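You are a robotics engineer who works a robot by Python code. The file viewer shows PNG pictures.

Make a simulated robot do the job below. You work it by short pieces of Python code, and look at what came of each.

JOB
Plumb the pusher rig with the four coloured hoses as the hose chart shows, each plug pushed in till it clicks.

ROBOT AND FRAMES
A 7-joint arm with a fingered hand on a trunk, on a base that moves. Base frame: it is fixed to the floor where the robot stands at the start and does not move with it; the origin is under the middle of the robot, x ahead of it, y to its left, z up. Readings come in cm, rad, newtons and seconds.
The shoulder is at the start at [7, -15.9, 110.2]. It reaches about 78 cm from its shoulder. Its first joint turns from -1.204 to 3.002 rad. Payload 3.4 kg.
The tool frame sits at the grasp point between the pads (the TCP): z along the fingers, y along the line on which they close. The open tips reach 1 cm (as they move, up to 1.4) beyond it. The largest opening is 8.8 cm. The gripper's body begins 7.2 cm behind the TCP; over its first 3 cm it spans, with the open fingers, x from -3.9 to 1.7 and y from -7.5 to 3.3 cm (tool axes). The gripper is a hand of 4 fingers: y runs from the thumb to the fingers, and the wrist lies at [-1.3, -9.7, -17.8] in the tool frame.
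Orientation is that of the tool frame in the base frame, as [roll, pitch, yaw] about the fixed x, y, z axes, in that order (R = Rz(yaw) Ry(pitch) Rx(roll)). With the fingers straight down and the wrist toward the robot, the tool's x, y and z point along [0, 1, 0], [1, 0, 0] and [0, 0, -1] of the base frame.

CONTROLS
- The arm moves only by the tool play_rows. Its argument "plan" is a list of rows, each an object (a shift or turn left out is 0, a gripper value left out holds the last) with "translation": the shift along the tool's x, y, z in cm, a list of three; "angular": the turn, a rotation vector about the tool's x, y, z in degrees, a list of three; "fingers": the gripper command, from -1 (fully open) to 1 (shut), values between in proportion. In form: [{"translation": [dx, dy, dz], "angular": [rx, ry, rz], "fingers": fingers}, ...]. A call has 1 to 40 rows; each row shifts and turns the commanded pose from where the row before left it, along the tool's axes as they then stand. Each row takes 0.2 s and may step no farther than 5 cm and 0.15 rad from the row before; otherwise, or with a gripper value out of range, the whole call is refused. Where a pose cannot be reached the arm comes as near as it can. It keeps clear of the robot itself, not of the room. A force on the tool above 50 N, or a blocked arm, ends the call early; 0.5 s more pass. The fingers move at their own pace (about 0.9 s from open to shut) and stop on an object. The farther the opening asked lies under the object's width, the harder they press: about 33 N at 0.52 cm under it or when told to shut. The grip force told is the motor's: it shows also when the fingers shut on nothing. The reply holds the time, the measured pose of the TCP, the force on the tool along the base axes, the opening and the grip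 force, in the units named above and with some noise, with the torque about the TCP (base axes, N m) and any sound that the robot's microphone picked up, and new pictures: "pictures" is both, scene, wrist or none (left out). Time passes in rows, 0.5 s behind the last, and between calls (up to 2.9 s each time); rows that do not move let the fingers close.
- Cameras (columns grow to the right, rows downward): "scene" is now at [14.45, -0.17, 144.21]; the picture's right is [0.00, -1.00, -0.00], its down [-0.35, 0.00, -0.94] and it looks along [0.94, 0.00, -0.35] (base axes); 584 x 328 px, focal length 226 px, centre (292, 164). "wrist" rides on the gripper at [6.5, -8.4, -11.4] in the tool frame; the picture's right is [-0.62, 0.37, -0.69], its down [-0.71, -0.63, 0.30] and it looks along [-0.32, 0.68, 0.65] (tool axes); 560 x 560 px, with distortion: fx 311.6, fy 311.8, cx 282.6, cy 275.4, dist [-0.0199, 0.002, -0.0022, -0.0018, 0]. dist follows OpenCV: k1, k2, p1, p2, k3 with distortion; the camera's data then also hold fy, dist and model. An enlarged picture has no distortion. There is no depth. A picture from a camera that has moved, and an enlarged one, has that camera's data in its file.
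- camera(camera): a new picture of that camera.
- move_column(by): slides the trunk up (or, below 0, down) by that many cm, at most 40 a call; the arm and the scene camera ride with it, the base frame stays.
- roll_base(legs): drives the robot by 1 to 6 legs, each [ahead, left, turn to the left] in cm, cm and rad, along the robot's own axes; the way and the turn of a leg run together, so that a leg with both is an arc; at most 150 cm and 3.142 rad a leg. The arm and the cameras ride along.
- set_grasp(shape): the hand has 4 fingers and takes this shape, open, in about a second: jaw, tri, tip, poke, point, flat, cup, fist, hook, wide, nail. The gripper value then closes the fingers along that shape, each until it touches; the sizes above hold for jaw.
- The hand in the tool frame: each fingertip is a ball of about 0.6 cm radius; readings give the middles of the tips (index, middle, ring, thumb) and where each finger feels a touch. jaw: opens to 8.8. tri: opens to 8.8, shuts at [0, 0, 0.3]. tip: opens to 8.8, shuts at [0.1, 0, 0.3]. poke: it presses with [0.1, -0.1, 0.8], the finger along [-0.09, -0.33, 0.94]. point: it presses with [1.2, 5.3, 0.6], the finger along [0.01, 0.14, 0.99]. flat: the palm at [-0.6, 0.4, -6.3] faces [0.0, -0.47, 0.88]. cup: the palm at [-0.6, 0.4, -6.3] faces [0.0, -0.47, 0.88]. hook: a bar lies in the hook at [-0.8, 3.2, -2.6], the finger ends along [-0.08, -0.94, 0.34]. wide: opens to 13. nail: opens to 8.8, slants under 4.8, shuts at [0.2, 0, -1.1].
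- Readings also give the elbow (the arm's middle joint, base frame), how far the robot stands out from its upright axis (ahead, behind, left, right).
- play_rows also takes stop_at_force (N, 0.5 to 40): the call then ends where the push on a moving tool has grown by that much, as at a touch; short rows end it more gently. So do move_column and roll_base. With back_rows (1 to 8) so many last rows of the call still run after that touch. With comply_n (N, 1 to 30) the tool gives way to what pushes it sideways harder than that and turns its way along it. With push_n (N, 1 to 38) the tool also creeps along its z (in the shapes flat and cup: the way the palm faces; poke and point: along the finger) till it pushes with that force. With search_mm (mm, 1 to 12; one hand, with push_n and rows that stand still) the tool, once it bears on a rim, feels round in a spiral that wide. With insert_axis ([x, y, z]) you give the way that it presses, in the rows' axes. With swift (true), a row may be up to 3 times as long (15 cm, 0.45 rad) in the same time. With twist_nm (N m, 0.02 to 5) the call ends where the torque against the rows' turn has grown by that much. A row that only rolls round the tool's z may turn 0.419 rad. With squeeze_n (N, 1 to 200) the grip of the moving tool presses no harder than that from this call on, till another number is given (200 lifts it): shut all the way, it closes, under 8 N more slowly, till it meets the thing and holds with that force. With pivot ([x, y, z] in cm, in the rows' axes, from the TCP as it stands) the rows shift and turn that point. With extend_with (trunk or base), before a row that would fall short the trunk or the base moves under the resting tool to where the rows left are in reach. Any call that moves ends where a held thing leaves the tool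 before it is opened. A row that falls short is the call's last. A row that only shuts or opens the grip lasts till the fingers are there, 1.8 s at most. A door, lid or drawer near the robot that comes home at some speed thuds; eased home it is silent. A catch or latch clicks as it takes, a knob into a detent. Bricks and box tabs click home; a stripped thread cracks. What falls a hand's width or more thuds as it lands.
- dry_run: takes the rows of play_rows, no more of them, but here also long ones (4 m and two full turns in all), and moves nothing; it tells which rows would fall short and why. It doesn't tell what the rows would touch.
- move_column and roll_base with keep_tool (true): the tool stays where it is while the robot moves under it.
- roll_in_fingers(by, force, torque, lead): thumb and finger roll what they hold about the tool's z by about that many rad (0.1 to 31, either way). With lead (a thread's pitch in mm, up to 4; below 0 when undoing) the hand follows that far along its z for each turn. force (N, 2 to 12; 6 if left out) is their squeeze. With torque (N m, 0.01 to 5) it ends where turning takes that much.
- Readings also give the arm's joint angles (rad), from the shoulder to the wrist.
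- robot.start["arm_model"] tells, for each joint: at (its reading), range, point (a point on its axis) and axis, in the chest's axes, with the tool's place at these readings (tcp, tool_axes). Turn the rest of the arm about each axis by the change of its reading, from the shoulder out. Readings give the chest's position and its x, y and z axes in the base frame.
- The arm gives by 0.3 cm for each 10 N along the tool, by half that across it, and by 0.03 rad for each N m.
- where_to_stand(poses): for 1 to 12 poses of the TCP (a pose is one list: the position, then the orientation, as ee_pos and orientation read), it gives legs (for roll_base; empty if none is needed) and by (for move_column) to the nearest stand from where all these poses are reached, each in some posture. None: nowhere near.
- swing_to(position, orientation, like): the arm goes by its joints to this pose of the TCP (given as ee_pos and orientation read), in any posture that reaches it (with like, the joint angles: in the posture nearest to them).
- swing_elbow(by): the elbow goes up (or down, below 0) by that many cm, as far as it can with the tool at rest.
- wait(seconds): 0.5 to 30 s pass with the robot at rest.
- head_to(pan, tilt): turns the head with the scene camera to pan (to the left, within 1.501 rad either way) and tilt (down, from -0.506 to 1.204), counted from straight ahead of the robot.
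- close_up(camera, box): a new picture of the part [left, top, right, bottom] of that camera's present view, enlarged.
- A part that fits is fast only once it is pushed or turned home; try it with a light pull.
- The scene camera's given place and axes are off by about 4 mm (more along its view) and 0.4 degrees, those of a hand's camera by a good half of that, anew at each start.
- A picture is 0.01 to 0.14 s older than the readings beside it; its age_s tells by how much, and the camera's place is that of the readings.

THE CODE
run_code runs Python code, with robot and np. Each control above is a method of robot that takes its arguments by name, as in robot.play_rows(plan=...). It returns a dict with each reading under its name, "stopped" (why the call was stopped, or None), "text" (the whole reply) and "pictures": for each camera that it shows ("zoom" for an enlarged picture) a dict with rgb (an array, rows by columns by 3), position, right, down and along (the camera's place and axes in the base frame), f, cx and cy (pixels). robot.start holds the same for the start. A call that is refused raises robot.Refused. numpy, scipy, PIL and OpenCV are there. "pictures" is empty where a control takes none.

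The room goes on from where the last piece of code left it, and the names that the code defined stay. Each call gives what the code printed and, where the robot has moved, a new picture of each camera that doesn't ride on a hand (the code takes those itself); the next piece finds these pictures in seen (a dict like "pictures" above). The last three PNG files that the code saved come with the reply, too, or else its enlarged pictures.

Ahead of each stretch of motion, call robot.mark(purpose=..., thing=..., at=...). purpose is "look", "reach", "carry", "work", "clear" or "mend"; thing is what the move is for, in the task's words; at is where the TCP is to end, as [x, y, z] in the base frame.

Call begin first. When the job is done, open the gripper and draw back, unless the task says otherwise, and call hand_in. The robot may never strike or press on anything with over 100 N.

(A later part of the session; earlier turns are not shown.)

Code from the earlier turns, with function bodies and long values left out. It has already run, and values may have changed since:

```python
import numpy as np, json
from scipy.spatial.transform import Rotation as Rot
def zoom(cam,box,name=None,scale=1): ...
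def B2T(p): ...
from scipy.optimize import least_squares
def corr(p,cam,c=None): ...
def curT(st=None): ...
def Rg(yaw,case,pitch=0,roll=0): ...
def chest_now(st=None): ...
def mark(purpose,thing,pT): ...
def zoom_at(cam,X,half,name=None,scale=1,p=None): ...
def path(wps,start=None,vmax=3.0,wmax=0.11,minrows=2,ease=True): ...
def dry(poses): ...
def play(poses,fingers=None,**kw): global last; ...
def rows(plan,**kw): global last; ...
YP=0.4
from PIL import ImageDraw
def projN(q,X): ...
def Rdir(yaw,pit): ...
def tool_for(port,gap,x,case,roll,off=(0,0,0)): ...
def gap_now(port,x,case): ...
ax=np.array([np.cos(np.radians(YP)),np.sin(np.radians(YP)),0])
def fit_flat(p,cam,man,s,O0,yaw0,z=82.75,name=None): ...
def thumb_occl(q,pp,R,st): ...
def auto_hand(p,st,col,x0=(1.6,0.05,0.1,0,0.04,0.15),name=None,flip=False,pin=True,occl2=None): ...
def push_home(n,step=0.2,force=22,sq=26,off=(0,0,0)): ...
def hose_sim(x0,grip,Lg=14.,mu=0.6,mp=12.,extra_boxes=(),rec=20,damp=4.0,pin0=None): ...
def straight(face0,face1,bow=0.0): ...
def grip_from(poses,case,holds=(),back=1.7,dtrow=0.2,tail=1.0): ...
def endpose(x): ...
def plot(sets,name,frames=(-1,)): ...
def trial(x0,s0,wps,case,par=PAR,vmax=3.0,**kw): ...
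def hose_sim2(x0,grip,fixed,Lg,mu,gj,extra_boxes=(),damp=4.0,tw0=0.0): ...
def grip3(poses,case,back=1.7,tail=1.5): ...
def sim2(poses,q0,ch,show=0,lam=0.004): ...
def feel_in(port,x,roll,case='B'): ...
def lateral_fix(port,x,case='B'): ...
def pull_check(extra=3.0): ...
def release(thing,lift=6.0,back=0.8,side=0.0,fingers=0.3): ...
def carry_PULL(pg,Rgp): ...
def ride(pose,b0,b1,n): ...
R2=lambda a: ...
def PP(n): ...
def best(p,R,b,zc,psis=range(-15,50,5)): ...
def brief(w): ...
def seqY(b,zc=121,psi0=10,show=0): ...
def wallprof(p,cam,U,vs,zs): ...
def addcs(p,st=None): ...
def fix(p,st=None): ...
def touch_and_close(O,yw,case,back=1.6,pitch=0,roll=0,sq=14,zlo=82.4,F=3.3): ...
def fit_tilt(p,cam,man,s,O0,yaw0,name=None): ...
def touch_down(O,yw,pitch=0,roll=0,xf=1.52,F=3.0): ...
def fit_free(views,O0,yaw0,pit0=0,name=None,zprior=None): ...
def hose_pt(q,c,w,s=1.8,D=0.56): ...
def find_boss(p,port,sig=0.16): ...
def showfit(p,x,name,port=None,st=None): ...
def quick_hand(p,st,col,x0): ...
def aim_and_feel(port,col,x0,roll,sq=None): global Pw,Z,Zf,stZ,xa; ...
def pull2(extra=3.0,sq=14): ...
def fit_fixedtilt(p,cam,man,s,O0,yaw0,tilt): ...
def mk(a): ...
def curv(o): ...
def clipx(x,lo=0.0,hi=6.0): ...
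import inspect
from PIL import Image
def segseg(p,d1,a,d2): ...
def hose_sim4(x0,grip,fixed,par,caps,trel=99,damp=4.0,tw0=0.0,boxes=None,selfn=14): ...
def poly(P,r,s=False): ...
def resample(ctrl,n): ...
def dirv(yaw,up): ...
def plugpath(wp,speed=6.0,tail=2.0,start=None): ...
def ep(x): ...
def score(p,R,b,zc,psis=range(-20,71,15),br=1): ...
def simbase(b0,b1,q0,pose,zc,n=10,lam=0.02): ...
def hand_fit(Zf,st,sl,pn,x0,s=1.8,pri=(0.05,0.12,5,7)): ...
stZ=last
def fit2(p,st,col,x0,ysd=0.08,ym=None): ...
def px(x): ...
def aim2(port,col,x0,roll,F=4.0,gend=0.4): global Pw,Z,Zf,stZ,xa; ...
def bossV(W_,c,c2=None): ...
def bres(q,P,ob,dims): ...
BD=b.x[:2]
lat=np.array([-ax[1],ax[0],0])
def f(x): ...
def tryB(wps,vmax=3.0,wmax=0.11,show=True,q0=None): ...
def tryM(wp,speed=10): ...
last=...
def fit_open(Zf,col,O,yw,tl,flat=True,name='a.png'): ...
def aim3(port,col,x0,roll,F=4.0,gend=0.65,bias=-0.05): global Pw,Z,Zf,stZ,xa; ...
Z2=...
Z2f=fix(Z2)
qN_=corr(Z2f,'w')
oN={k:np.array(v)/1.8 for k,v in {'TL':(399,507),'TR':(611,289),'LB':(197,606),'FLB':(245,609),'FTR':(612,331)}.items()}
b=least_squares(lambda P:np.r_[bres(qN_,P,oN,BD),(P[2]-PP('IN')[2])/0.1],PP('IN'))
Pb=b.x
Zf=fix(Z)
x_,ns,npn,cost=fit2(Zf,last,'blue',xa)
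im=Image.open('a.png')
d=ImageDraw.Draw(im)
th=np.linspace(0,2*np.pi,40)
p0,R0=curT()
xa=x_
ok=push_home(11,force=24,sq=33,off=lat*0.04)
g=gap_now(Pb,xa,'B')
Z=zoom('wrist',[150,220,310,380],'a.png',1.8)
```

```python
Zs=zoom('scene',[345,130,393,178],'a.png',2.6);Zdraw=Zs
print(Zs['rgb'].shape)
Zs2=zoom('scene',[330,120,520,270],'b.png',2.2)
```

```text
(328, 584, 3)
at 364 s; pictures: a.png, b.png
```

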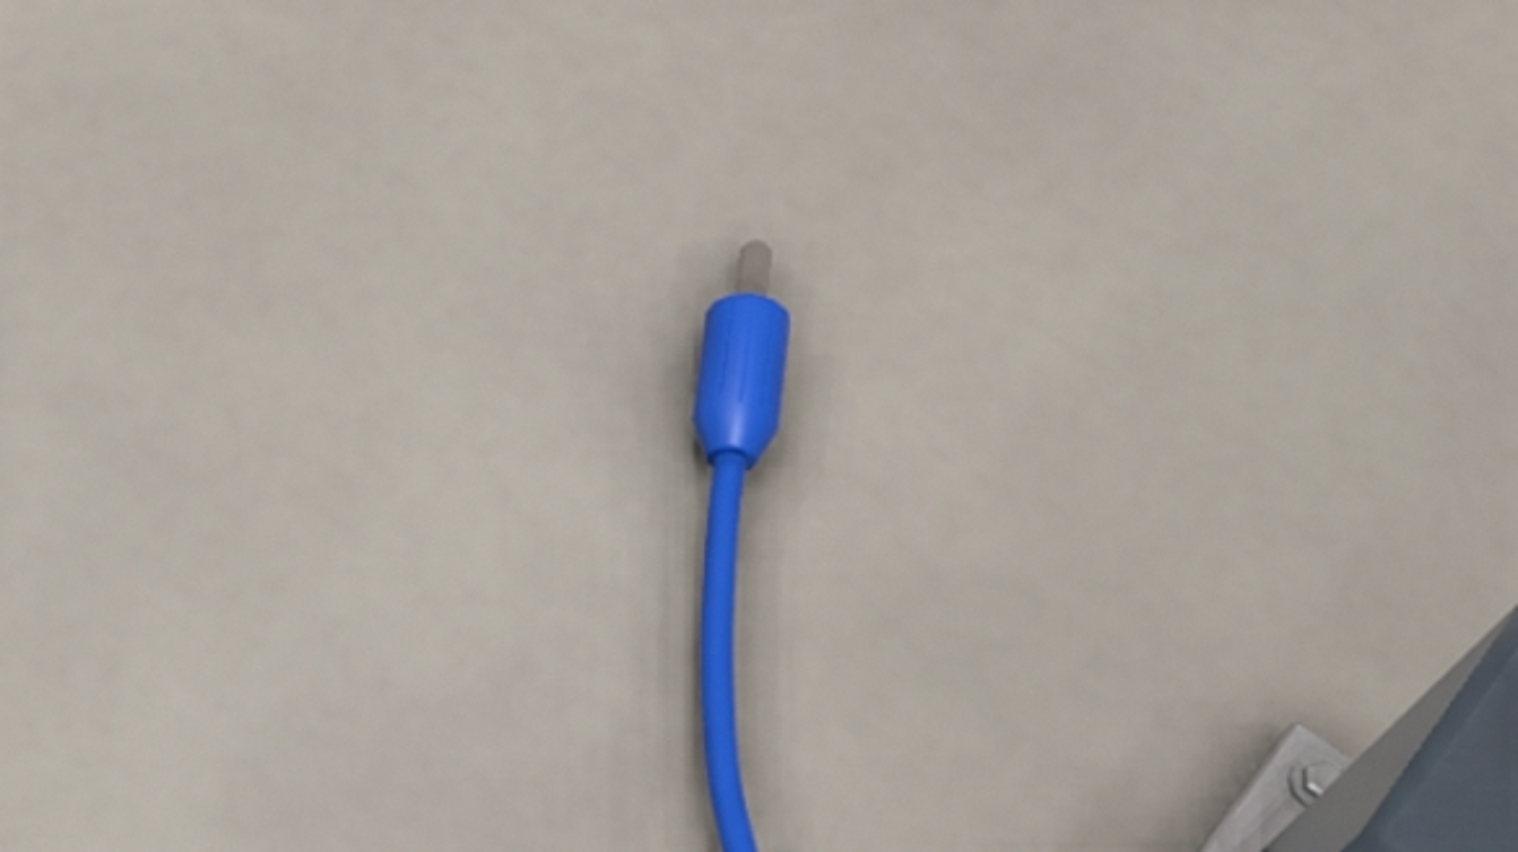

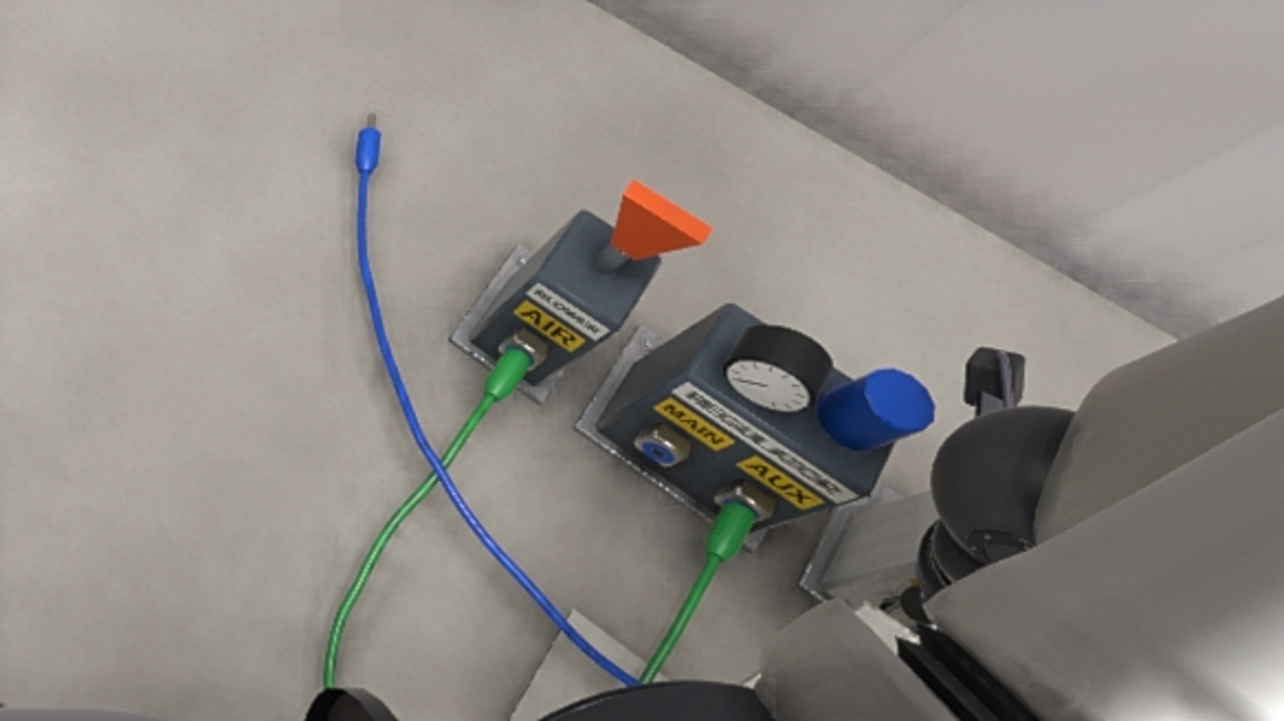

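```python
sl=[(707,313),(700,365),(693,420),(708,460),(722,298),(748,292),(775,300),(790,317),(784,370),(777,430),(752,468)]
pn=[(735,288),(739,255),(746,243),(757,239),(768,244),(772,255),(768,292)]
O,yw,tl=fit_tilt(Zs,'s',(sl,pn),2.6,[104,37,82.75],30)
Of=fit_flat(Zs,'s',(sl,pn),2.6,O,yw);print(Of)
p0,R0=curT();q0=np.array(last['joint angles']);chN=chest_now()
O4,yw4=O,yw
R4=Rg(yw4,'B',0,0);pg4=O4-R4@[1.55,-0.03,0.36];print(pg4.round(2))
up=p0-R0[:,2]*4.0-ax*1.2
for vi,wv_ in enumerate([[((91,0,95),Rg(2,'B',0,3)),((92,15,96),Rg(6,'B',0,2)),((97,29,93),Rg(18,'B',0,0))],
                         [((91,0,95),Rg(-3,'B',-4,6)),((91.5,15,95.5),Rg(0,'B',-5,8)),((96,29,92.5),Rg(12,'B',-3,4))],
                         [((91,0,95),Rg(2,'B',-2,0)),((91.5,15,95.5),Rg(5,'B',-3,-4)),((96,29,92.5),Rg(15,'B',-2,-3))]]):
    ps=[(p0,R0)]*2+path([(up,R0)]+wv_+[(pg4+[-0.4,-0.3,5],R4),(pg4+[0,0,2.0],R4)],vmax=3.6,wmax=0.12)
    for lam in (0.02,0.004):
        qs,w=sim2(ps+[(pg4,R4)],q0,chN,lam=lam);print(vi,len(ps),brief(w),w['chest'],qs[-1].round(2),'min q2',min(q[1] for q in qs).round(2),'min q6',min(q[5] for q in qs).round(2))
    print(dry(ps)['text'][:100].split('\n')[0])
```

```text
cost 0.5 face [104.77  34.09  82.75] yaw 26.8 nose down -0.1 dir [0.892 0.451 0.002]
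cost 0.5 face [104.77  34.09] yaw 26.8
(array([104.76656103,  34.08985992,  82.75      ]), np.float64(26.81019154586594))
[103.4   33.36  83.11]
0 19 {'chart': (4.0, 'fore', 3), 'rig': (0.9, 'hand9', 12), 'head': (11.4, 'upper', 9), 'jm': (0.15, 4, 6), '-step': (-0.16, '', 4)} (9.0, 'upper', 19) [ 1.79  0.12  0.11  1.28  2.12  0.96 -0.6 ] min q2 0.12 min q6 0.36
0 19 {'chart': (4.0, 'fore', 3), 'rig': (0.9, 'hand9', 12), 'head': (11.8, 'upper', 9), 'jm': (0.15, 4, 6), '-step': (-0.16, '', 15)} (9.3, 'upper', 19) [ 1.79  0.16  0.17  1.28  2.05  1.   -0.58] min q2 0.16 min q6 0.39
dry: every row is in reach
every row is in reach
1 19 {'chart': (4.3, 'fore', 2), 'rig': (1.5, 'cam', 0), 'head': (11.8, 'upper', 9), 'jm': (0.23, 4, 6), '-step': (-0.29, '', 4)} (8.7, 'upper', 17) [ 1.8   0.07  0.05  1.28  2.21  0.93 -0.63] min q2 0.07 min q6 0.33
1 19 {'chart': (4.2, 'fore', 2), 'rig': (1.5, 'cam', 0), 'head': (12.6, 'upper', 10), 'jm': (0.19, 1, 5), '-step': (-0.25, '', 4)} (9.2, 'upper', 19) [ 1.79  0.14  0.15  1.28  2.08  0.99 -0.59] min q2 0.14 min q6 0.39
dry: every row is in reach
every row is in reach
2 19 {'chart': (4.1, 'fore', 3), 'rig': (1.5, 'cam', 0), 'head': (12.0, 'upper', 9), 'jm': (0.19, 4, 5), '-step': (-0.2, '', 4)} (9.2, 'upper', 18) [ 1.79  0.14  0.14  1.28  2.09  0.98 -0.59] min q2 0.14 min q6 0.34
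2 19 {'chart': (4.1, 'fore', 3), 'rig': (1.5, 'cam', 0), 'head': (12.5, 'upper', 6), 'jm': (0.19, 4, 5), '-step': (-0.17, '', 4)} (9.5, 'upper', 18) [ 1.78  0.18  0.2   1.28  2.02  1.02 -0.57] min q2 0.18 min q6 0.4
dry: every row is in reach
every row is in reach
at 364 s; pictures: scene
```

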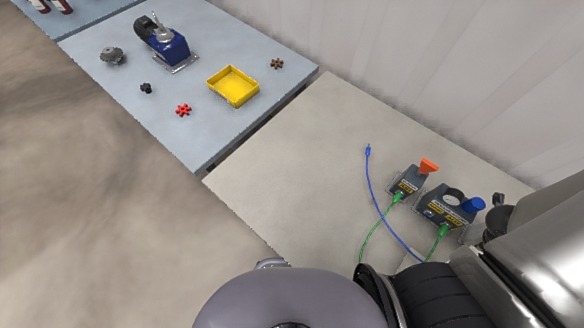

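```python
R4=Rg(yw4,'B',4,0);pg4=O4-R4@[1.55,-0.03,0.4]
wv_=[((91,0,95),Rg(0,'B',-3,3)),((91.3,15,95.5),Rg(3,'B',-3,2)),((95,29.5,92.5),Rg(14,'B',-1,0))]
ps=[(p0,R0)]*2+path([(up,R0)]+wv_+[(pg4+[-1.0,-0.3,5],R4),(pg4+[0,0,2.0],R4)],vmax=3.4,wmax=0.12)
qs,w=sim2(ps+[(pg4,R4)],q0,chN,lam=0.02);print(len(ps),brief(w))
if w['rig'][0]>1.2 and w['jm'][0]>0.1:
    mark('reach','blue hose, second plug',pg4)
    play(ps,fingers=0.3)
    Z=zoom('wrist',[150,240,350,440]);addcs(Z);Zf=fix(Z);e=0.5*(B2T(Z['position'])-B2T(Zf['position']));print('e',e.round(2))
    Oa,ya,ta=fit_open(Zf,'blue',np.array([O4[0],O4[1],82.78-e[2]]),yw4,0)
```

```text
20 {'chart': (4.1, 'fore', 3), 'rig': (1.5, 'cam', 0), 'head': (11.5, 'upper', 10), 'jm': (0.2, 4, 6), '-step': (-0.24, '', 4)}
t 369.4 stopped None TCP [103.6  33.5  85.2] x [0.892 0.446 0.068] z [ 0.062  0.027 -0.998]
 F(T) [ 1.   1.1 -0.5] M [-0.   -0.01  0.01] open 3.11 grip 0.0 tips [[0.72, 2.21, 0.32], [-0.72, 2.13, 0.38], [-2.07, -0.65, -4.71], [-0.06, -2.15, 0.24]]
 q [ 1.878  0.127  0.124  1.393  2.04   0.941 -0.483] psi 9.6 base [47.84 20.34  0.73] chest z 121.45 {'chart': (16.0, 'upper'), 'rig': (8.6, 'hand2'), 'wall': (23.6, 'cam'), 'head': (14.0, 'upper'), 'chest': (9.1, 'upper')}
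  * joints allow a turn about the tool's z of : [4.363, -2.269]
e [0.01 0.02 0.01]
19 25 cost 5.6 face [104.71  34.12  82.74] [27.1 -0.3] in tool [ 1.09 -0.07  2.54] [ 0.998 -0.009  0.062]
at 369 s; pictures: scene, a.png
```

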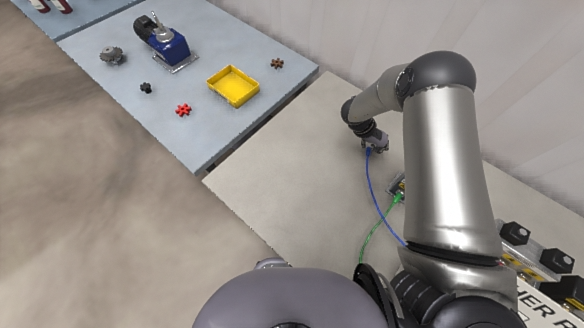

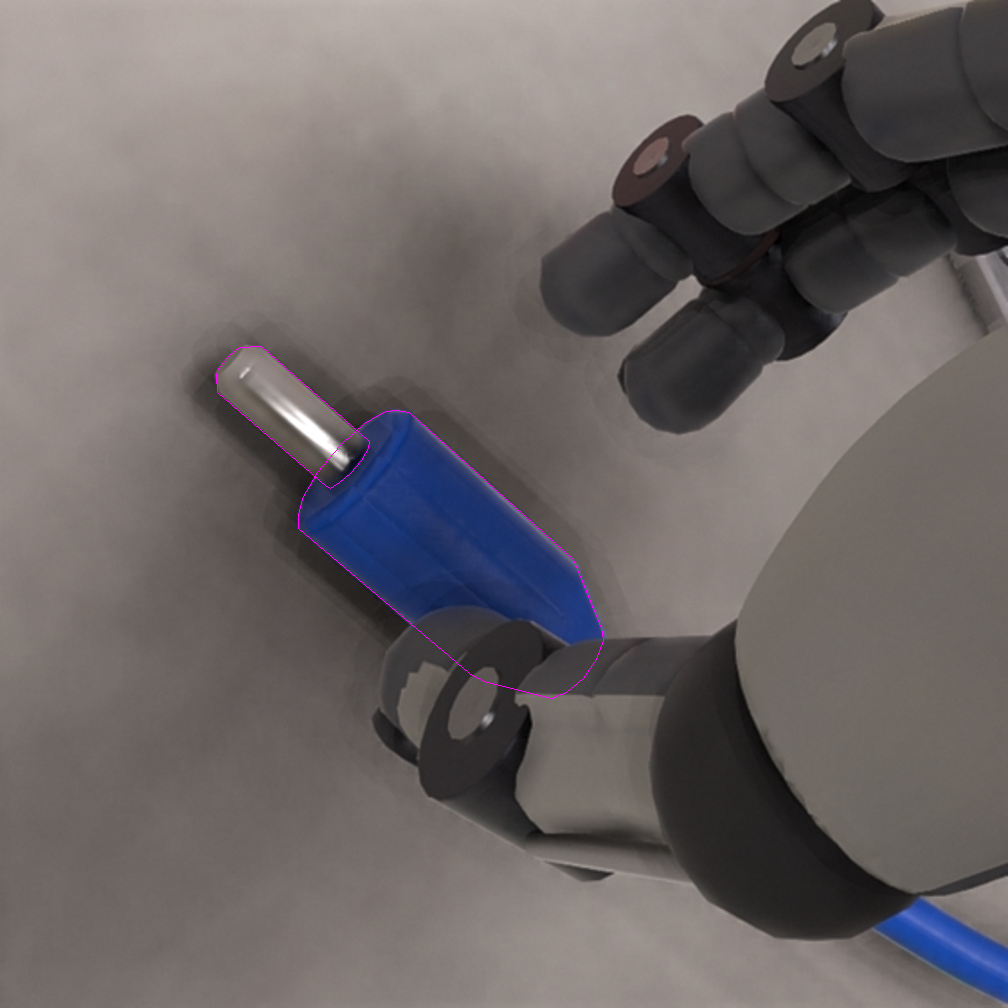

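```python
tv=np.array([1.09,-0.07,2.52])-[1.55,-0.03,0.38]
rows([{'translation':list(map(float,tv*k_)),'fingers':f_} for k_,f_ in ((0.3,0.32),(0.3,0.36),(0.22,0.4),(0.12,0.44),(0.06,0.46))],stop_at_force=3)
Z=zoom('wrist',[150,220,310,380]);addcs(Z);Zf=fix(Z);e=0.5*(B2T(Z['position'])-B2T(Zf['position']));print('e',e.round(2))
Oa,ya,ta=fit_open(Zf,'blue',np.array([Oa[0],Oa[1],82.77-e[2]]),ya,0,name='b.png');p1,R1=curT();dv_=R1.T@(Oa-p1)-[1.55,-0.03,0.37];print('corr',dv_.round(2))
if np.abs(dv_).max()<0.35:
    if any(t_ is not None for t_ in (last.get('touch') or [])): dv_[2]=min(dv_[2],0)
    rows([{'translation':list(map(float,dv_)),'fingers':0.56},{'fingers':1.0}],squeeze_n=7)
    Z=zoom('wrist',[150,220,310,380]);addcs(Z);Zf=fix(Z)
    xh,ns,npn,cost=fit2(Zf,last,'blue',np.array([1.55,-0.05,0.37,0,-0.05,0.15]));print(ns,npn,round(cost,1),px(xh));showfit(Zf,xh,'a.png')
```

```text
t 371.3 stopped stopped in row 5: the force on the tool changed by as much as was asked; the commanded pose now lies on the row's line, as far along as the tool got TCP [103.2   33.54  82.98] x [0.893 0.445 0.07 ] z [ 0.065  0.027 -0.998]
 F(T) [0.  0.4 2.8] M [-0.07 -0.    0.01] open 2.38 grip 0.0 tips [[0.71, 1.82, 0.35], [-0.66, 1.74, 0.34], [-2.1, -0.67, -4.61], [-0.01, -1.98, 0.29]]
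 q [ 1.817  0.119  0.124  1.36   2.025  0.923 -0.456] psi 9.4 base [47.84 20.34  0.73] chest z 121.3 {'chart': (15.5, 'upper'), 'rig': (8.5, 'hand2'), 'wall': (23.9, 'cam'), 'head': (14.0, 'upper'), 'chest': (9.0, 'upper')}
  * touch : [None, [-1.07, 1.63, 1.05], None, None]
  * joints allow a turn about the tool's z of : [4.363, -2.269]
  * stopped in row 5 : the force on the tool changed by as much as was asked; the commanded pose now lies on the row's line, as far along as the tool got
e [-0.03 -0.1   0.02]
28 32 cost 10.0 face [104.77  34.13  82.61] [27.3 -0.3] in tool [1.63 0.16 0.49] [ 0.998 -0.015  0.064]
corr [0.08 0.19 0.12]
t 372.6 stopped None TCP [103.53  33.26  83.02] x [0.893 0.445 0.07 ] z [ 0.064  0.029 -0.998]
 F(T) [0.  0.4 0.1] M [0.01 0.02 0.01] open 1.88 grip 7.4 tips [[0.71, 1.45, 0.19], [-0.72, 1.33, 0.15], [-2.11, -0.63, -5.28], [0.13, -1.13, 0.06]]
 q [ 1.813  0.124  0.122  1.353  2.025  0.922 -0.461] psi 9.3 base [47.84 20.34  0.73] chest z 121.3 {'chart': (15.4, 'upper'), 'rig': (8.3, 'hand2'), 'wall': (23.7, 'cam'), 'head': (14.0, 'upper'), 'chest': (9.1, 'upper')}
  * touch : [[0.64, 1.01, 0.21], [-0.69, 0.8, 0.29], None, [0.0, -0.59, 0.16]]
  * joints allow a turn about the tool's z of : [4.363, -2.269]
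26 31 8.7 [1.56 0.27 0.38] [ 1.7 -4.1 19.9] tip [3.16 0.32 0.49] c [0.   0.23 0.27]
in hand [1.56 0.27 0.38] yaw,pitch,roll [ 1.7 -4.1 19.9] tip [3.16 0.32 0.49]
at 373 s; pictures: scene, b.png, a.png
```

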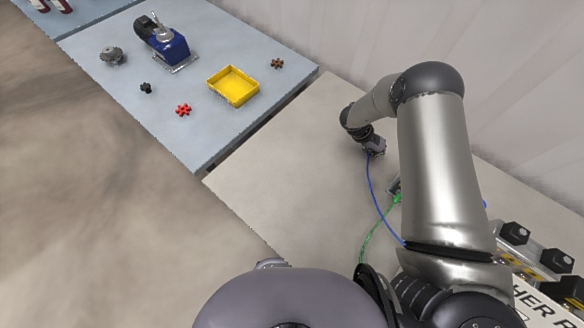

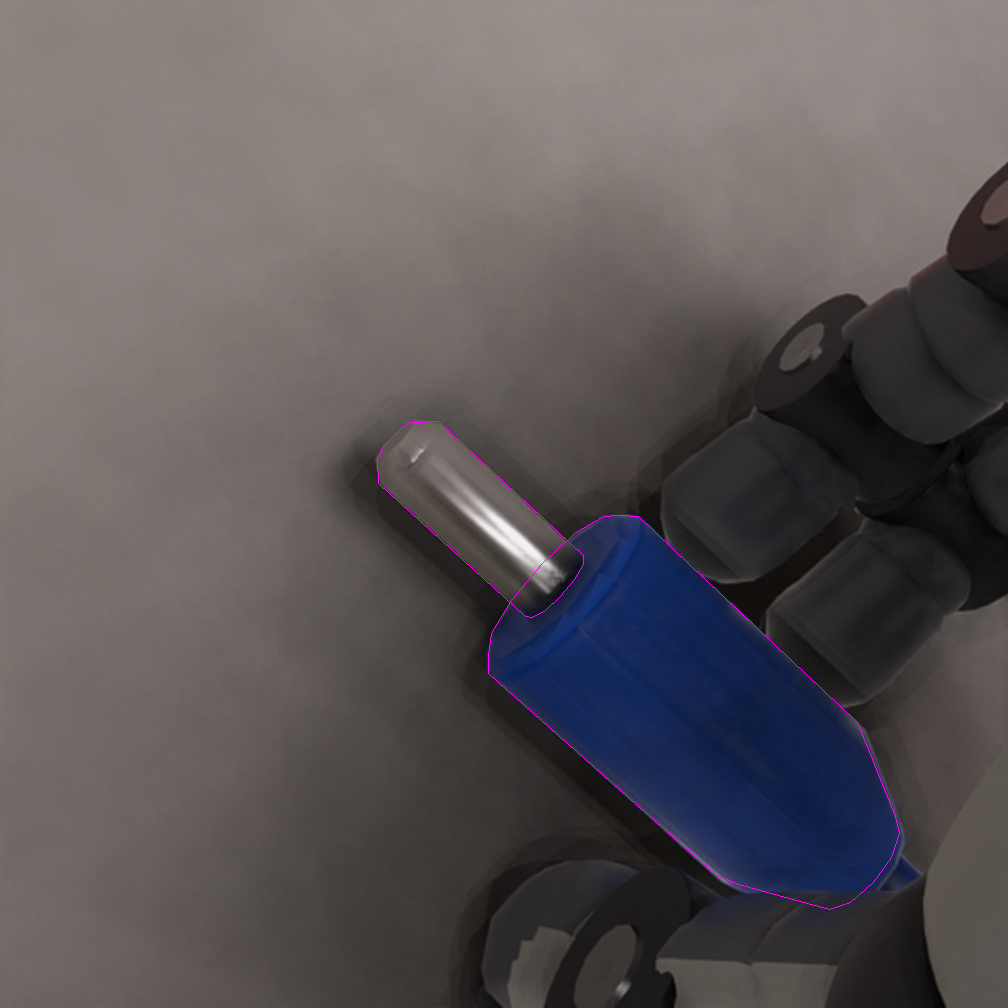

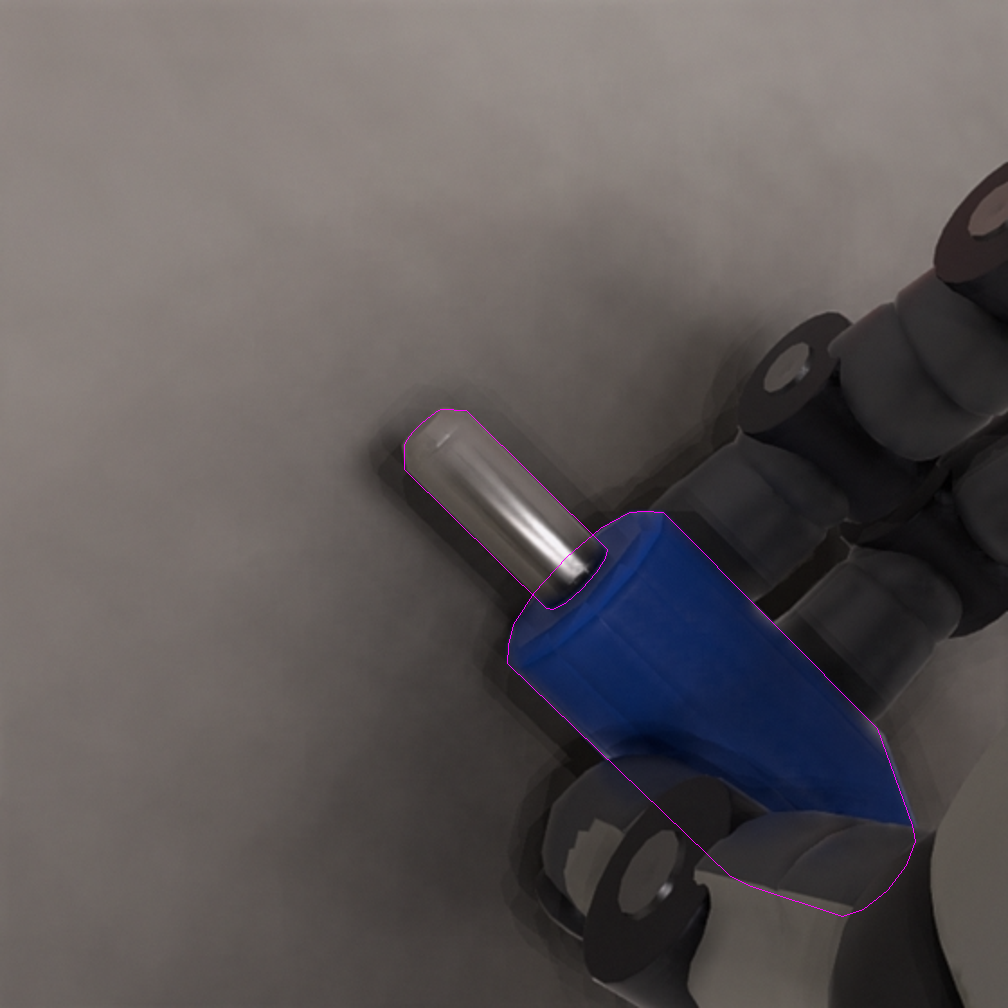

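```python
q0=np.array(last['joint angles']);chN=chest_now()
xM=np.array([1.55,0.22,0.36,np.radians(3.5),np.radians(-1),0.3]);rM=21;peM,ReM=tool_for(PP('MAIN')+[0,0.1,0],2.3,xM,'B',rM)
wM_=[((102,32.6,87.3),Rg(25,'B',8,0)),((93,27,92.5),Rg(10,'B',7,7)),((89.8,16,92),Rg(-8,'B',3,16)),((89.8,9.8,88.8),Rg(0,'B',1,20)),(peM-ax*0.45+[0,0,0.08],ReM),(peM,ReM)]
ps=path(wM_,vmax=2.6,wmax=0.11)
for lam in (0.004,0.02):
    qs,w=sim2(ps+[tool_for('MAIN',0,xM,'B',rM)],q0,chN,show=3 if lam==0.02 else 0,lam=lam);print(len(ps),brief(w),w['chest'])
dtx=dry(ps+[tool_for('MAIN',-0.8,xM,'B',rM)])['text']
if dtx.startswith('every row') and w['rig'][0]>0.9 and w['jm'][0]>0.08 and w['chart'][0]>1 and w['-step'][0]>-0.4:
    mark('carry','blue hose plug to regulator MAIN',peM)
    play(ps,squeeze_n=14)
    mark('work','blue hose plug into regulator MAIN',peM+ax*2.3)
    g=aim3('MAIN','blue',xM,rM);print('g',g);showfit(Zf,xa,'a.png',None,stZ)
    Z2=zoom('wrist',[165,235,285,355],'b.png',1.8)
```

```text
16 {'chart': (3.3, 'fore', 14), 'rig': (1.5, 'cam', 16), 'head': (11.8, 'upper', 7), 'jm': (0.15, 4, 12), '-step': (-0.3, '', 14)} (9.0, 'upper', 1)
   2 [101.1  32.2  88.4] [ 2.05  0.1   0.08  1.64  2.01  0.87 -0.29] psi 7 jm (0.51, 2) chart (16.8, 'upper') rig (6.5, 'hand9')
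   5 [94.5 28.5 92.2] [ 2.29  0.13  0.08  2.    2.07  0.81 -0.1 ] psi 9 jm (0.52, 4) chart (17.6, 'upper') rig (3.3, 'hand9')
   8 [91.  22.5 92.4] [ 2.41  0.24 -0.06  2.23  2.03  0.65  0.03] psi 8 jm (0.29, 4) chart (13.8, 'hand2') rig (2.8, 'hand9')
   11 [89.8 14.6 91.7] [ 2.5   0.36 -0.36  2.35  1.91  0.43 -0.  ] psi 3 jm (0.16, 4) chart (8.0, 'hand2') rig (3.7, 'hand8')
   14 [89.8  9.4 87.5] [ 2.47  0.63 -0.54  2.33  1.19  0.38  0.26] psi 5 jm (0.19, 4) chart (3.3, 'fore') rig (1.9, 'cam')
   16 [92.6  9.3 87.3] [ 2.42  0.59 -0.53  2.23  1.39  0.3   0.07] psi 1 jm (0.29, 4) chart (5.2, 'fore') rig (1.5, 'cam')
16 {'chart': (3.3, 'fore', 14), 'rig': (1.5, 'cam', 16), 'head': (11.8, 'upper', 7), 'jm': (0.15, 4, 12), '-step': (-0.3, '', 14)} (9.0, 'upper', 1)
dry: every row is in reach
t 376.5 stopped None TCP [90.38  9.24 87.32] x [0.998 0.061 0.035] z [ 0.011  0.351 -0.936]
 F(T) [-0.7  0.1 -0.1] M [ 0.01 -0.02 -0.04] open 1.35 grip 13.3 tips [[0.6, 1.25, 0.32], [-0.73, 1.28, 0.27], [-2.1, -0.28, -5.53], [0.12, -1.14, 0.19]]
 q [ 2.396  0.546 -0.532  2.309  1.159  0.293  0.339] psi -1.1 base [47.83 20.34  0.73] chest z 121.44 {'chart': (3.7, 'fore'), 'rig': (1.6, 'cam'), 'wall': (32.0, 'cam'), 'head': (13.9, 'upper'), 'chest': (12.8, 'upper')}
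  * touch : [[0.65, 0.99, 0.35], [-0.66, 0.81, 0.2], None, [0.0, -0.71, 0.25]]
  * joints allow a turn about the tool's z of : [0.0, -6.283]
fit 23 32 12.4 [1.58 0.32 0.27] [ 6.2  1.1 11. ] tip [3.17 0.49 0.24] c [0.   0.14 0.3 ] boss-PP [0.01 0.14 0.05] e [-0.03 -0.07 -0.05] sane True
 face-port [-2.22 -0.32  0.02] dir [ 0.999 -0.046  0.015] tip lateral [-0.39  0.05]
t 380.3 stopped stopped in row 9: the force on the tool changed by as much as was asked; the commanded pose now lies on the row's line, as far along as the tool got TCP [91.11  9.67 87.25] x [0.997 0.077 0.031] z [ 0.001  0.361 -0.932]
 F(T) [-2.6  0.3 -0.3] M [-0.01  0.01  0.  ] open 1.36 grip 14.2 tips [[0.6, 1.25, 0.32], [-0.73, 1.28, 0.27], [-2.1, -0.28, -5.53], [-0.13, -1.05, 0.23]]
 q [ 2.37   0.506 -0.532  2.281  1.206  0.236  0.298] psi -3.6 base [47.83 20.34  0.73] chest z 121.44 {'chart': (4.4, 'fore'), 'rig': (1.2, 'cam'), 'wall': (31.3, 'cam'), 'head': (13.8, 'upper'), 'chest': (12.6, 'upper')}
  * touch : [[0.69, 0.89, 0.21], [-0.76, 0.8, 0.15], None, [-0.13, -0.67, 0.12]]
  * joints allow a turn about the tool's z of : [0.0, -6.283]
  * stopped in row 9 : the force on the tool changed by as much as was asked; the commanded pose now lies on the row's line, as far along as the tool got
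 face-port [-1.48  0.14 -0.06] dir [ 0.999 -0.03   0.01 ] tip lateral [ 0.09 -0.04]
g 1.4793521167269574
in hand [1.58 0.32 0.27] yaw,pitch,roll [ 6.2  1.1 11. ] tip [3.17 0.49 0.24]
at 381 s; pictures: scene, a.png, b.png
```

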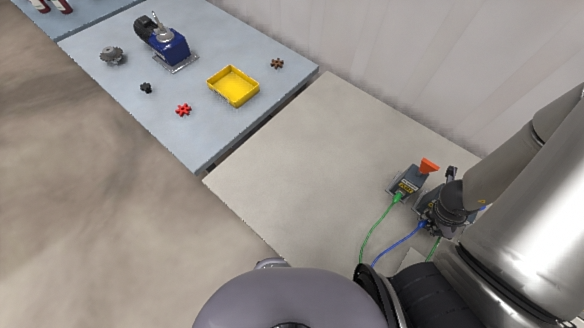

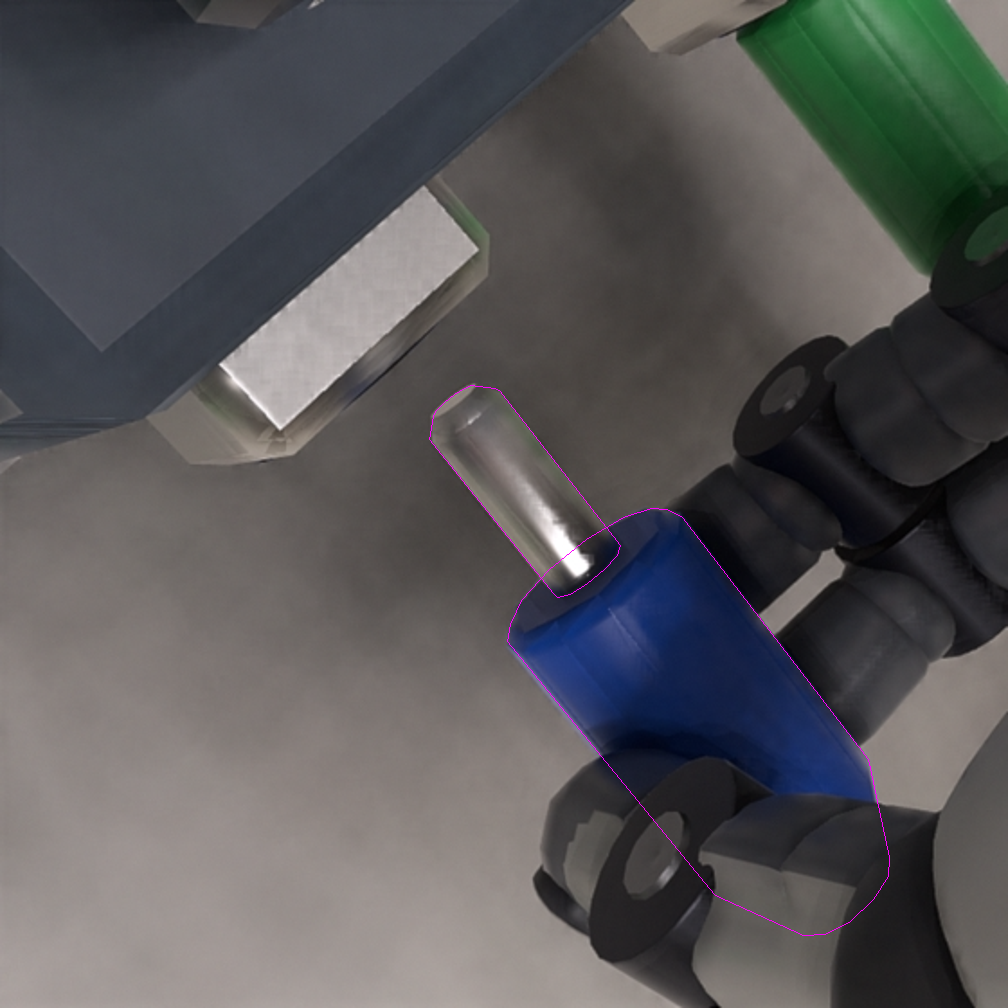

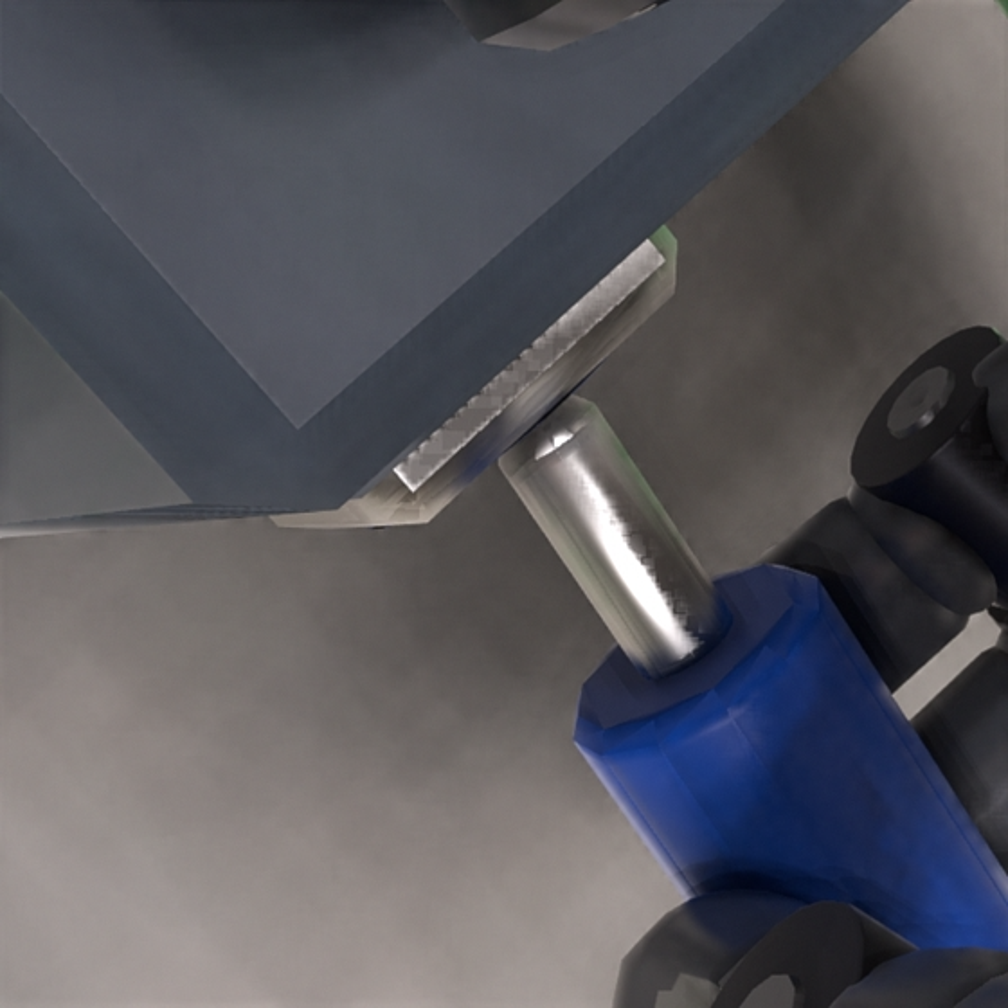

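```python
Z2f=fix(Z2);qN_=corr(Z2f,'w')
oN={k:np.array(v)/1.8 for k,v in {'TL':(414,492),'TR':(664,261),'LB':(277,525),'FTR':(674,292)}.items()}
b=least_squares(lambda P:np.r_[bres(qN_,P,oN,BD),(P[2]-PP('MAIN')[2])/0.1],PP('MAIN'));Pb=b.x;print((Pb-PP('MAIN')).round(2),round(b.cost,1))
slN=[(574,739),(610,789),(650,843),(688,893),(583,685),(617,645),(714,581),(765,564),(815,574),(860,645),(910,720),(960,796),(1003,860)]
pnN=[(499,462),(510,480),(560,552),(610,625),(598,406),(575,395),(640,469),(675,523),(708,574)]
xN=hand_fit(Z2f,last,slN,pnN,xa,pri=(0.08,0.12,8,10));gap_now(Pb,xN,'B')
Z=zoom('wrist',[150,220,310,380]);Zf=fix(Z);x_,ns,npn,cost=fit2(Zf,last,'blue',xN);print(ns,npn,round(cost,1),px(x_));gap_now(Pb,x_,'B')
showfit(Z2f,xN,'a.png')
im=Image.open('a.png');d=ImageDraw.Draw(im);th=np.linspace(0,2*np.pi,40)
d.line([tuple(a) for a in projN(qN_,Pb+np.column_stack([0*th,0.33*np.cos(th),0.33*np.sin(th)]))*1.8],fill='lime');im.save('a.png')
Zs=zoom_at('scene',PP('MAIN')-ax*1.5,16,'b.png',2)
```

```text
[ 0.04  0.14 -0.1 ] 1.7
10.6 [1.43 0.38 0.19] [ 6.8  6.6 21.4]
10.7 [1.43 0.38 0.2 ] [ 6.8  6.6 -8.6]
10.7 [1.43 0.38 0.2 ] [ 6.9  6.6 21.4]
10.7 [1.43 0.38 0.2 ] [ 6.9  6.5 21.5]
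sd [0.01 0.03 0.04 0.67 0.79 3.36]
 face-port [-1.65  0.04  0.13] dir [ 0.993 -0.075  0.095] tip lateral [-0.08  0.28]
22 31 8.2 [1.46 0.25 0.04] [ 3.8 10.3  8.4] tip [ 3.04  0.36 -0.24] c [0.   0.15 0.31]
 face-port [-1.62  0.11  0.32] dir [ 0.984 -0.05   0.173] tip lateral [0.03 0.59]
in hand [1.43 0.38 0.19] yaw,pitch,roll [ 6.8  6.6 21.4] tip [3.01 0.57 0.01]
at 381 s; pictures: a.png, b.png
```

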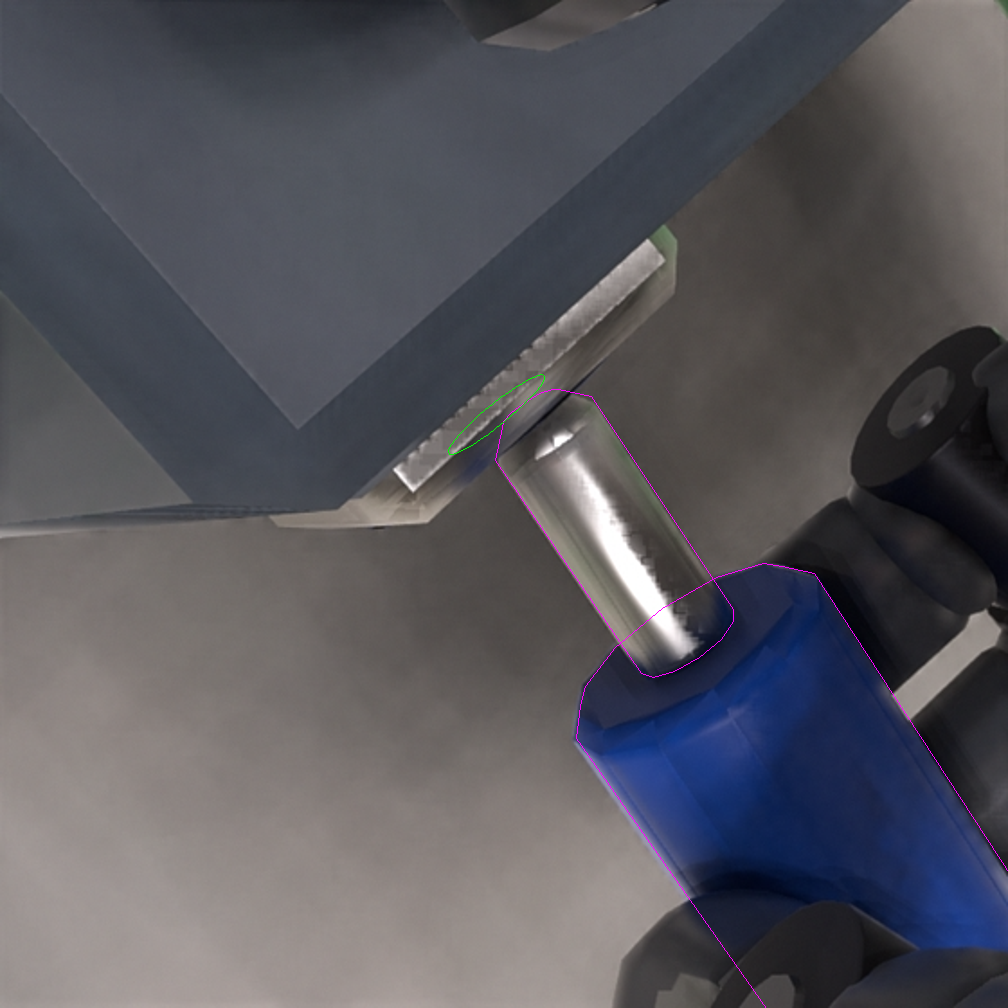

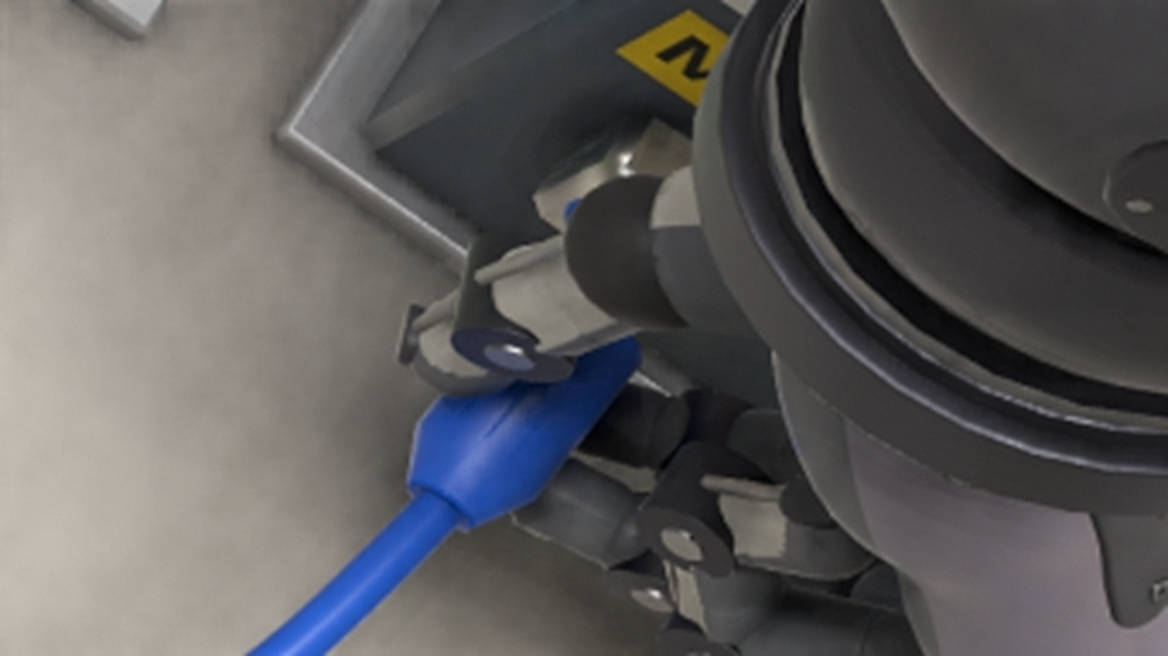

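```python
exec(inspect.getsource(aim3).replace('def aim3(port,col,x0,roll,F=4.0,gend=0.65,bias=-0.05)','def aim4(port,col,x0,roll,F=3.5,gend=0.65,bias=-0.05,zb=-0.15)').replace('P0=PP(port)-e+[0,0.06,0]','P0=PP(port)-e+[0,0.1,-0.08]').replace('Pw+lat*bias','Pw+lat*bias+[0,0,zb+0.08]').replace('np.radians(2))','np.radians(3.5))'))
xm=np.array([1.48,0.33,0.15,np.radians(6),np.radians(6),0.25]);p0,R0=curT()
Rn_=Rg(5,'B',0,0)@Rot.from_euler('x',23,degrees=True).as_matrix()@Rot.from_euler('y',-1.5,degrees=True).as_matrix()
Rn_=Rot.from_euler('z',np.radians(YP)+np.arctan2(0,1)).as_matrix()@Rn_
tipT=xm[:3]+1.6*Rdir(xm[3],xm[4])[:,0];pn_=Pb+[0,-0.05,-0.05]-ax*0.45-Rn_@tipT
print(pn_.round(2),(Rn_@Rdir(xm[3],xm[4])[:,0]).round(3),np.degrees((Rot.from_matrix(R0).inv()*Rot.from_matrix(Rn_)).as_rotvec()).round(1))
ps=[(p0-ax*0.3,R0)]+path([(pn_-ax*0.1,Rn_),(pn_,Rn_)],start=(p0-ax*0.3,R0),vmax=0.3,wmax=0.04,ease=False)
qs,w=sim2(ps+[(pn_+ax*2.3,Rn_)],np.array(last['joint angles']),chest_now(),show=1,lam=0.02);print(brief(w))
```

```text
[90.68  9.54 87.05] [ 0.999 -0.033  0.032] [ 1.9 -3.5 -0.3]
   0 [90.8  9.7 87.2] [ 2.38  0.53 -0.53  2.28  1.19  0.26  0.3 ] psi -2 jm (0.23, 4) chart (4.2, 'fore') rig (1.2, 'cam')
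   1 [90.6  9.6 87.1] [ 2.35  0.49 -0.55  2.27  1.2   0.19  0.29] psi -6 jm (0.24, 4) chart (4.2, 'fore') rig (1.1, 'cam')
   2 [90.6  9.5 87.1] [ 2.32  0.45 -0.56  2.26  1.27  0.12  0.23] psi -9 jm (0.25, 4) chart (4.4, 'fore') rig (1.1, 'cam')
   3 [90.7  9.5 87.1] [ 2.28  0.41 -0.58  2.25  1.33  0.05  0.18] psi -13 jm (0.27, 4) chart (4.7, 'fore') rig (1.1, 'cam')
   4 [93.   9.6 87.1] [ 2.19  0.3  -0.62  2.16  1.02 -0.11  0.56] psi -22 jm (0.35, 4) chart (6.7, 'fore') rig (0.9, 'hand9')
{'chart': (4.2, 'fore', 0), 'rig': (0.9, 'hand9', 4), 'head': (13.7, 'upper', 3), 'jm': (0.23, 4, 0), '-step': (-0.38, '', 4)}
at 381 s; pictures: none, as the robot has not moved
```

```python
exec(inspect.getsource(aim3).replace('def aim3(port,col,x0,roll,F=4.0,gend=0.65,bias=-0.05)','def aim4(port,col,x0,roll,F=3.5,gend=0.9,bias=-0.05,zb=-0.15)').replace('P0=PP(port)-e+[0,0.06,0]','P0=PP(port)-e+[0,0.1,-0.08]').replace('Pw+lat*bias','Pw+lat*bias+[0,0,zb+0.08]').replace('np.radians(2))','np.radians(30))').replace('1.1,0.9,gend','1.1,gend'))
play([(p0-ax*0.3,R0),(p0-ax*0.52+[0,-0.06,-0.2],R0),(p0-ax*0.42+[0,-0.08,-0.35],R0)])
g=aim4('MAIN','blue',xm,21);print('g',g);showfit(Zf,xa,'a.png',None,stZ)
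Z2=zoom('wrist',[165,235,285,355],'b.png',1.8)
```

```text
t 381.5 stopped None TCP [90.79  9.62 87.14] x [0.996 0.077 0.034] z [ 0.004  0.362 -0.932]
 F(T) [-0.3  0.8 -0.3] M [-0.05  0.   -0.01] open 1.35 grip 14.2 tips [[0.6, 1.25, 0.32], [-0.73, 1.28, 0.27], [-2.1, -0.28, -5.53], [-0.04, -1.1, 0.2]]
 q [ 2.382  0.541 -0.525  2.292  1.164  0.274  0.323] psi -1.5 base [47.84 20.34  0.73] chest z 121.44 {'chart': (4.0, 'fore'), 'rig': (1.1, 'cam'), 'wall': (31.7, 'cam'), 'head': (13.9, 'upper'), 'chest': (12.8, 'upper')}
  * touch : [[0.7, 0.96, 0.38], [-0.68, 0.83, 0.12], None, [-0.04, -0.68, 0.26]]
  * joints allow a turn about the tool's z of : [0.0, -6.283]
fit 25 31 10.9 [1.53 0.29 0.01] [ 6.5 10.8  7.7] tip [ 3.09  0.47 -0.29] c [0.   0.12 0.3 ] boss-PP [ 0.02  0.13 -0.02] e [-0.04 -0.07 -0.06] sane True
 face-port [-1.86  0.01  0.12] dir [ 0.981 -0.095  0.167] tip lateral [-0.14  0.39]
t 385.3 stopped stopped in row 9: the force on the tool changed by as much as was asked; the commanded pose now lies on the row's line, as far along as the tool got TCP [91.4   9.84 86.6 ] x [0.996 0.077 0.034] z [ 0.004  0.362 -0.932]
 F(T) [-1.1  1.   0. ] M [ 0.03  0.03 -0.03] open 1.34 grip 14.1 tips [[0.6, 1.25, 0.32], [-0.79, 1.05, 0.22], [-2.1, -0.28, -5.53], [-0.04, -1.1, 0.2]]
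 q [ 2.342  0.525 -0.51   2.255  1.201  0.246  0.305] psi -3.1 base [47.83 20.34  0.73] chest z 121.43 {'chart': (4.7, 'fore'), 'rig': (0.5, 'cam'), 'wall': (30.9, 'cam'), 'head': (14.0, 'upper'), 'chest': (12.6, 'upper')}
  * touch : [[0.72, 0.89, 0.33], [-0.7, 0.72, 0.37], None, [0.03, -0.72, 0.23]]
  * joints allow a turn about the tool's z of : [0.0, -6.283]
  * stopped in row 9 : the force on the tool changed by as much as was asked; the commanded pose now lies on the row's line, as far along as the tool got
 face-port [-1.24  0.23 -0.42] dir [ 0.981 -0.095  0.167] tip lateral [ 0.08 -0.15]
g 1.2446620669551578
in hand [1.53 0.29 0.01] yaw,pitch,roll [ 6.5 10.8  7.7] tip [ 3.09  0.47 -0.29]
at 385 s; pictures: scene, a.png, b.png
```

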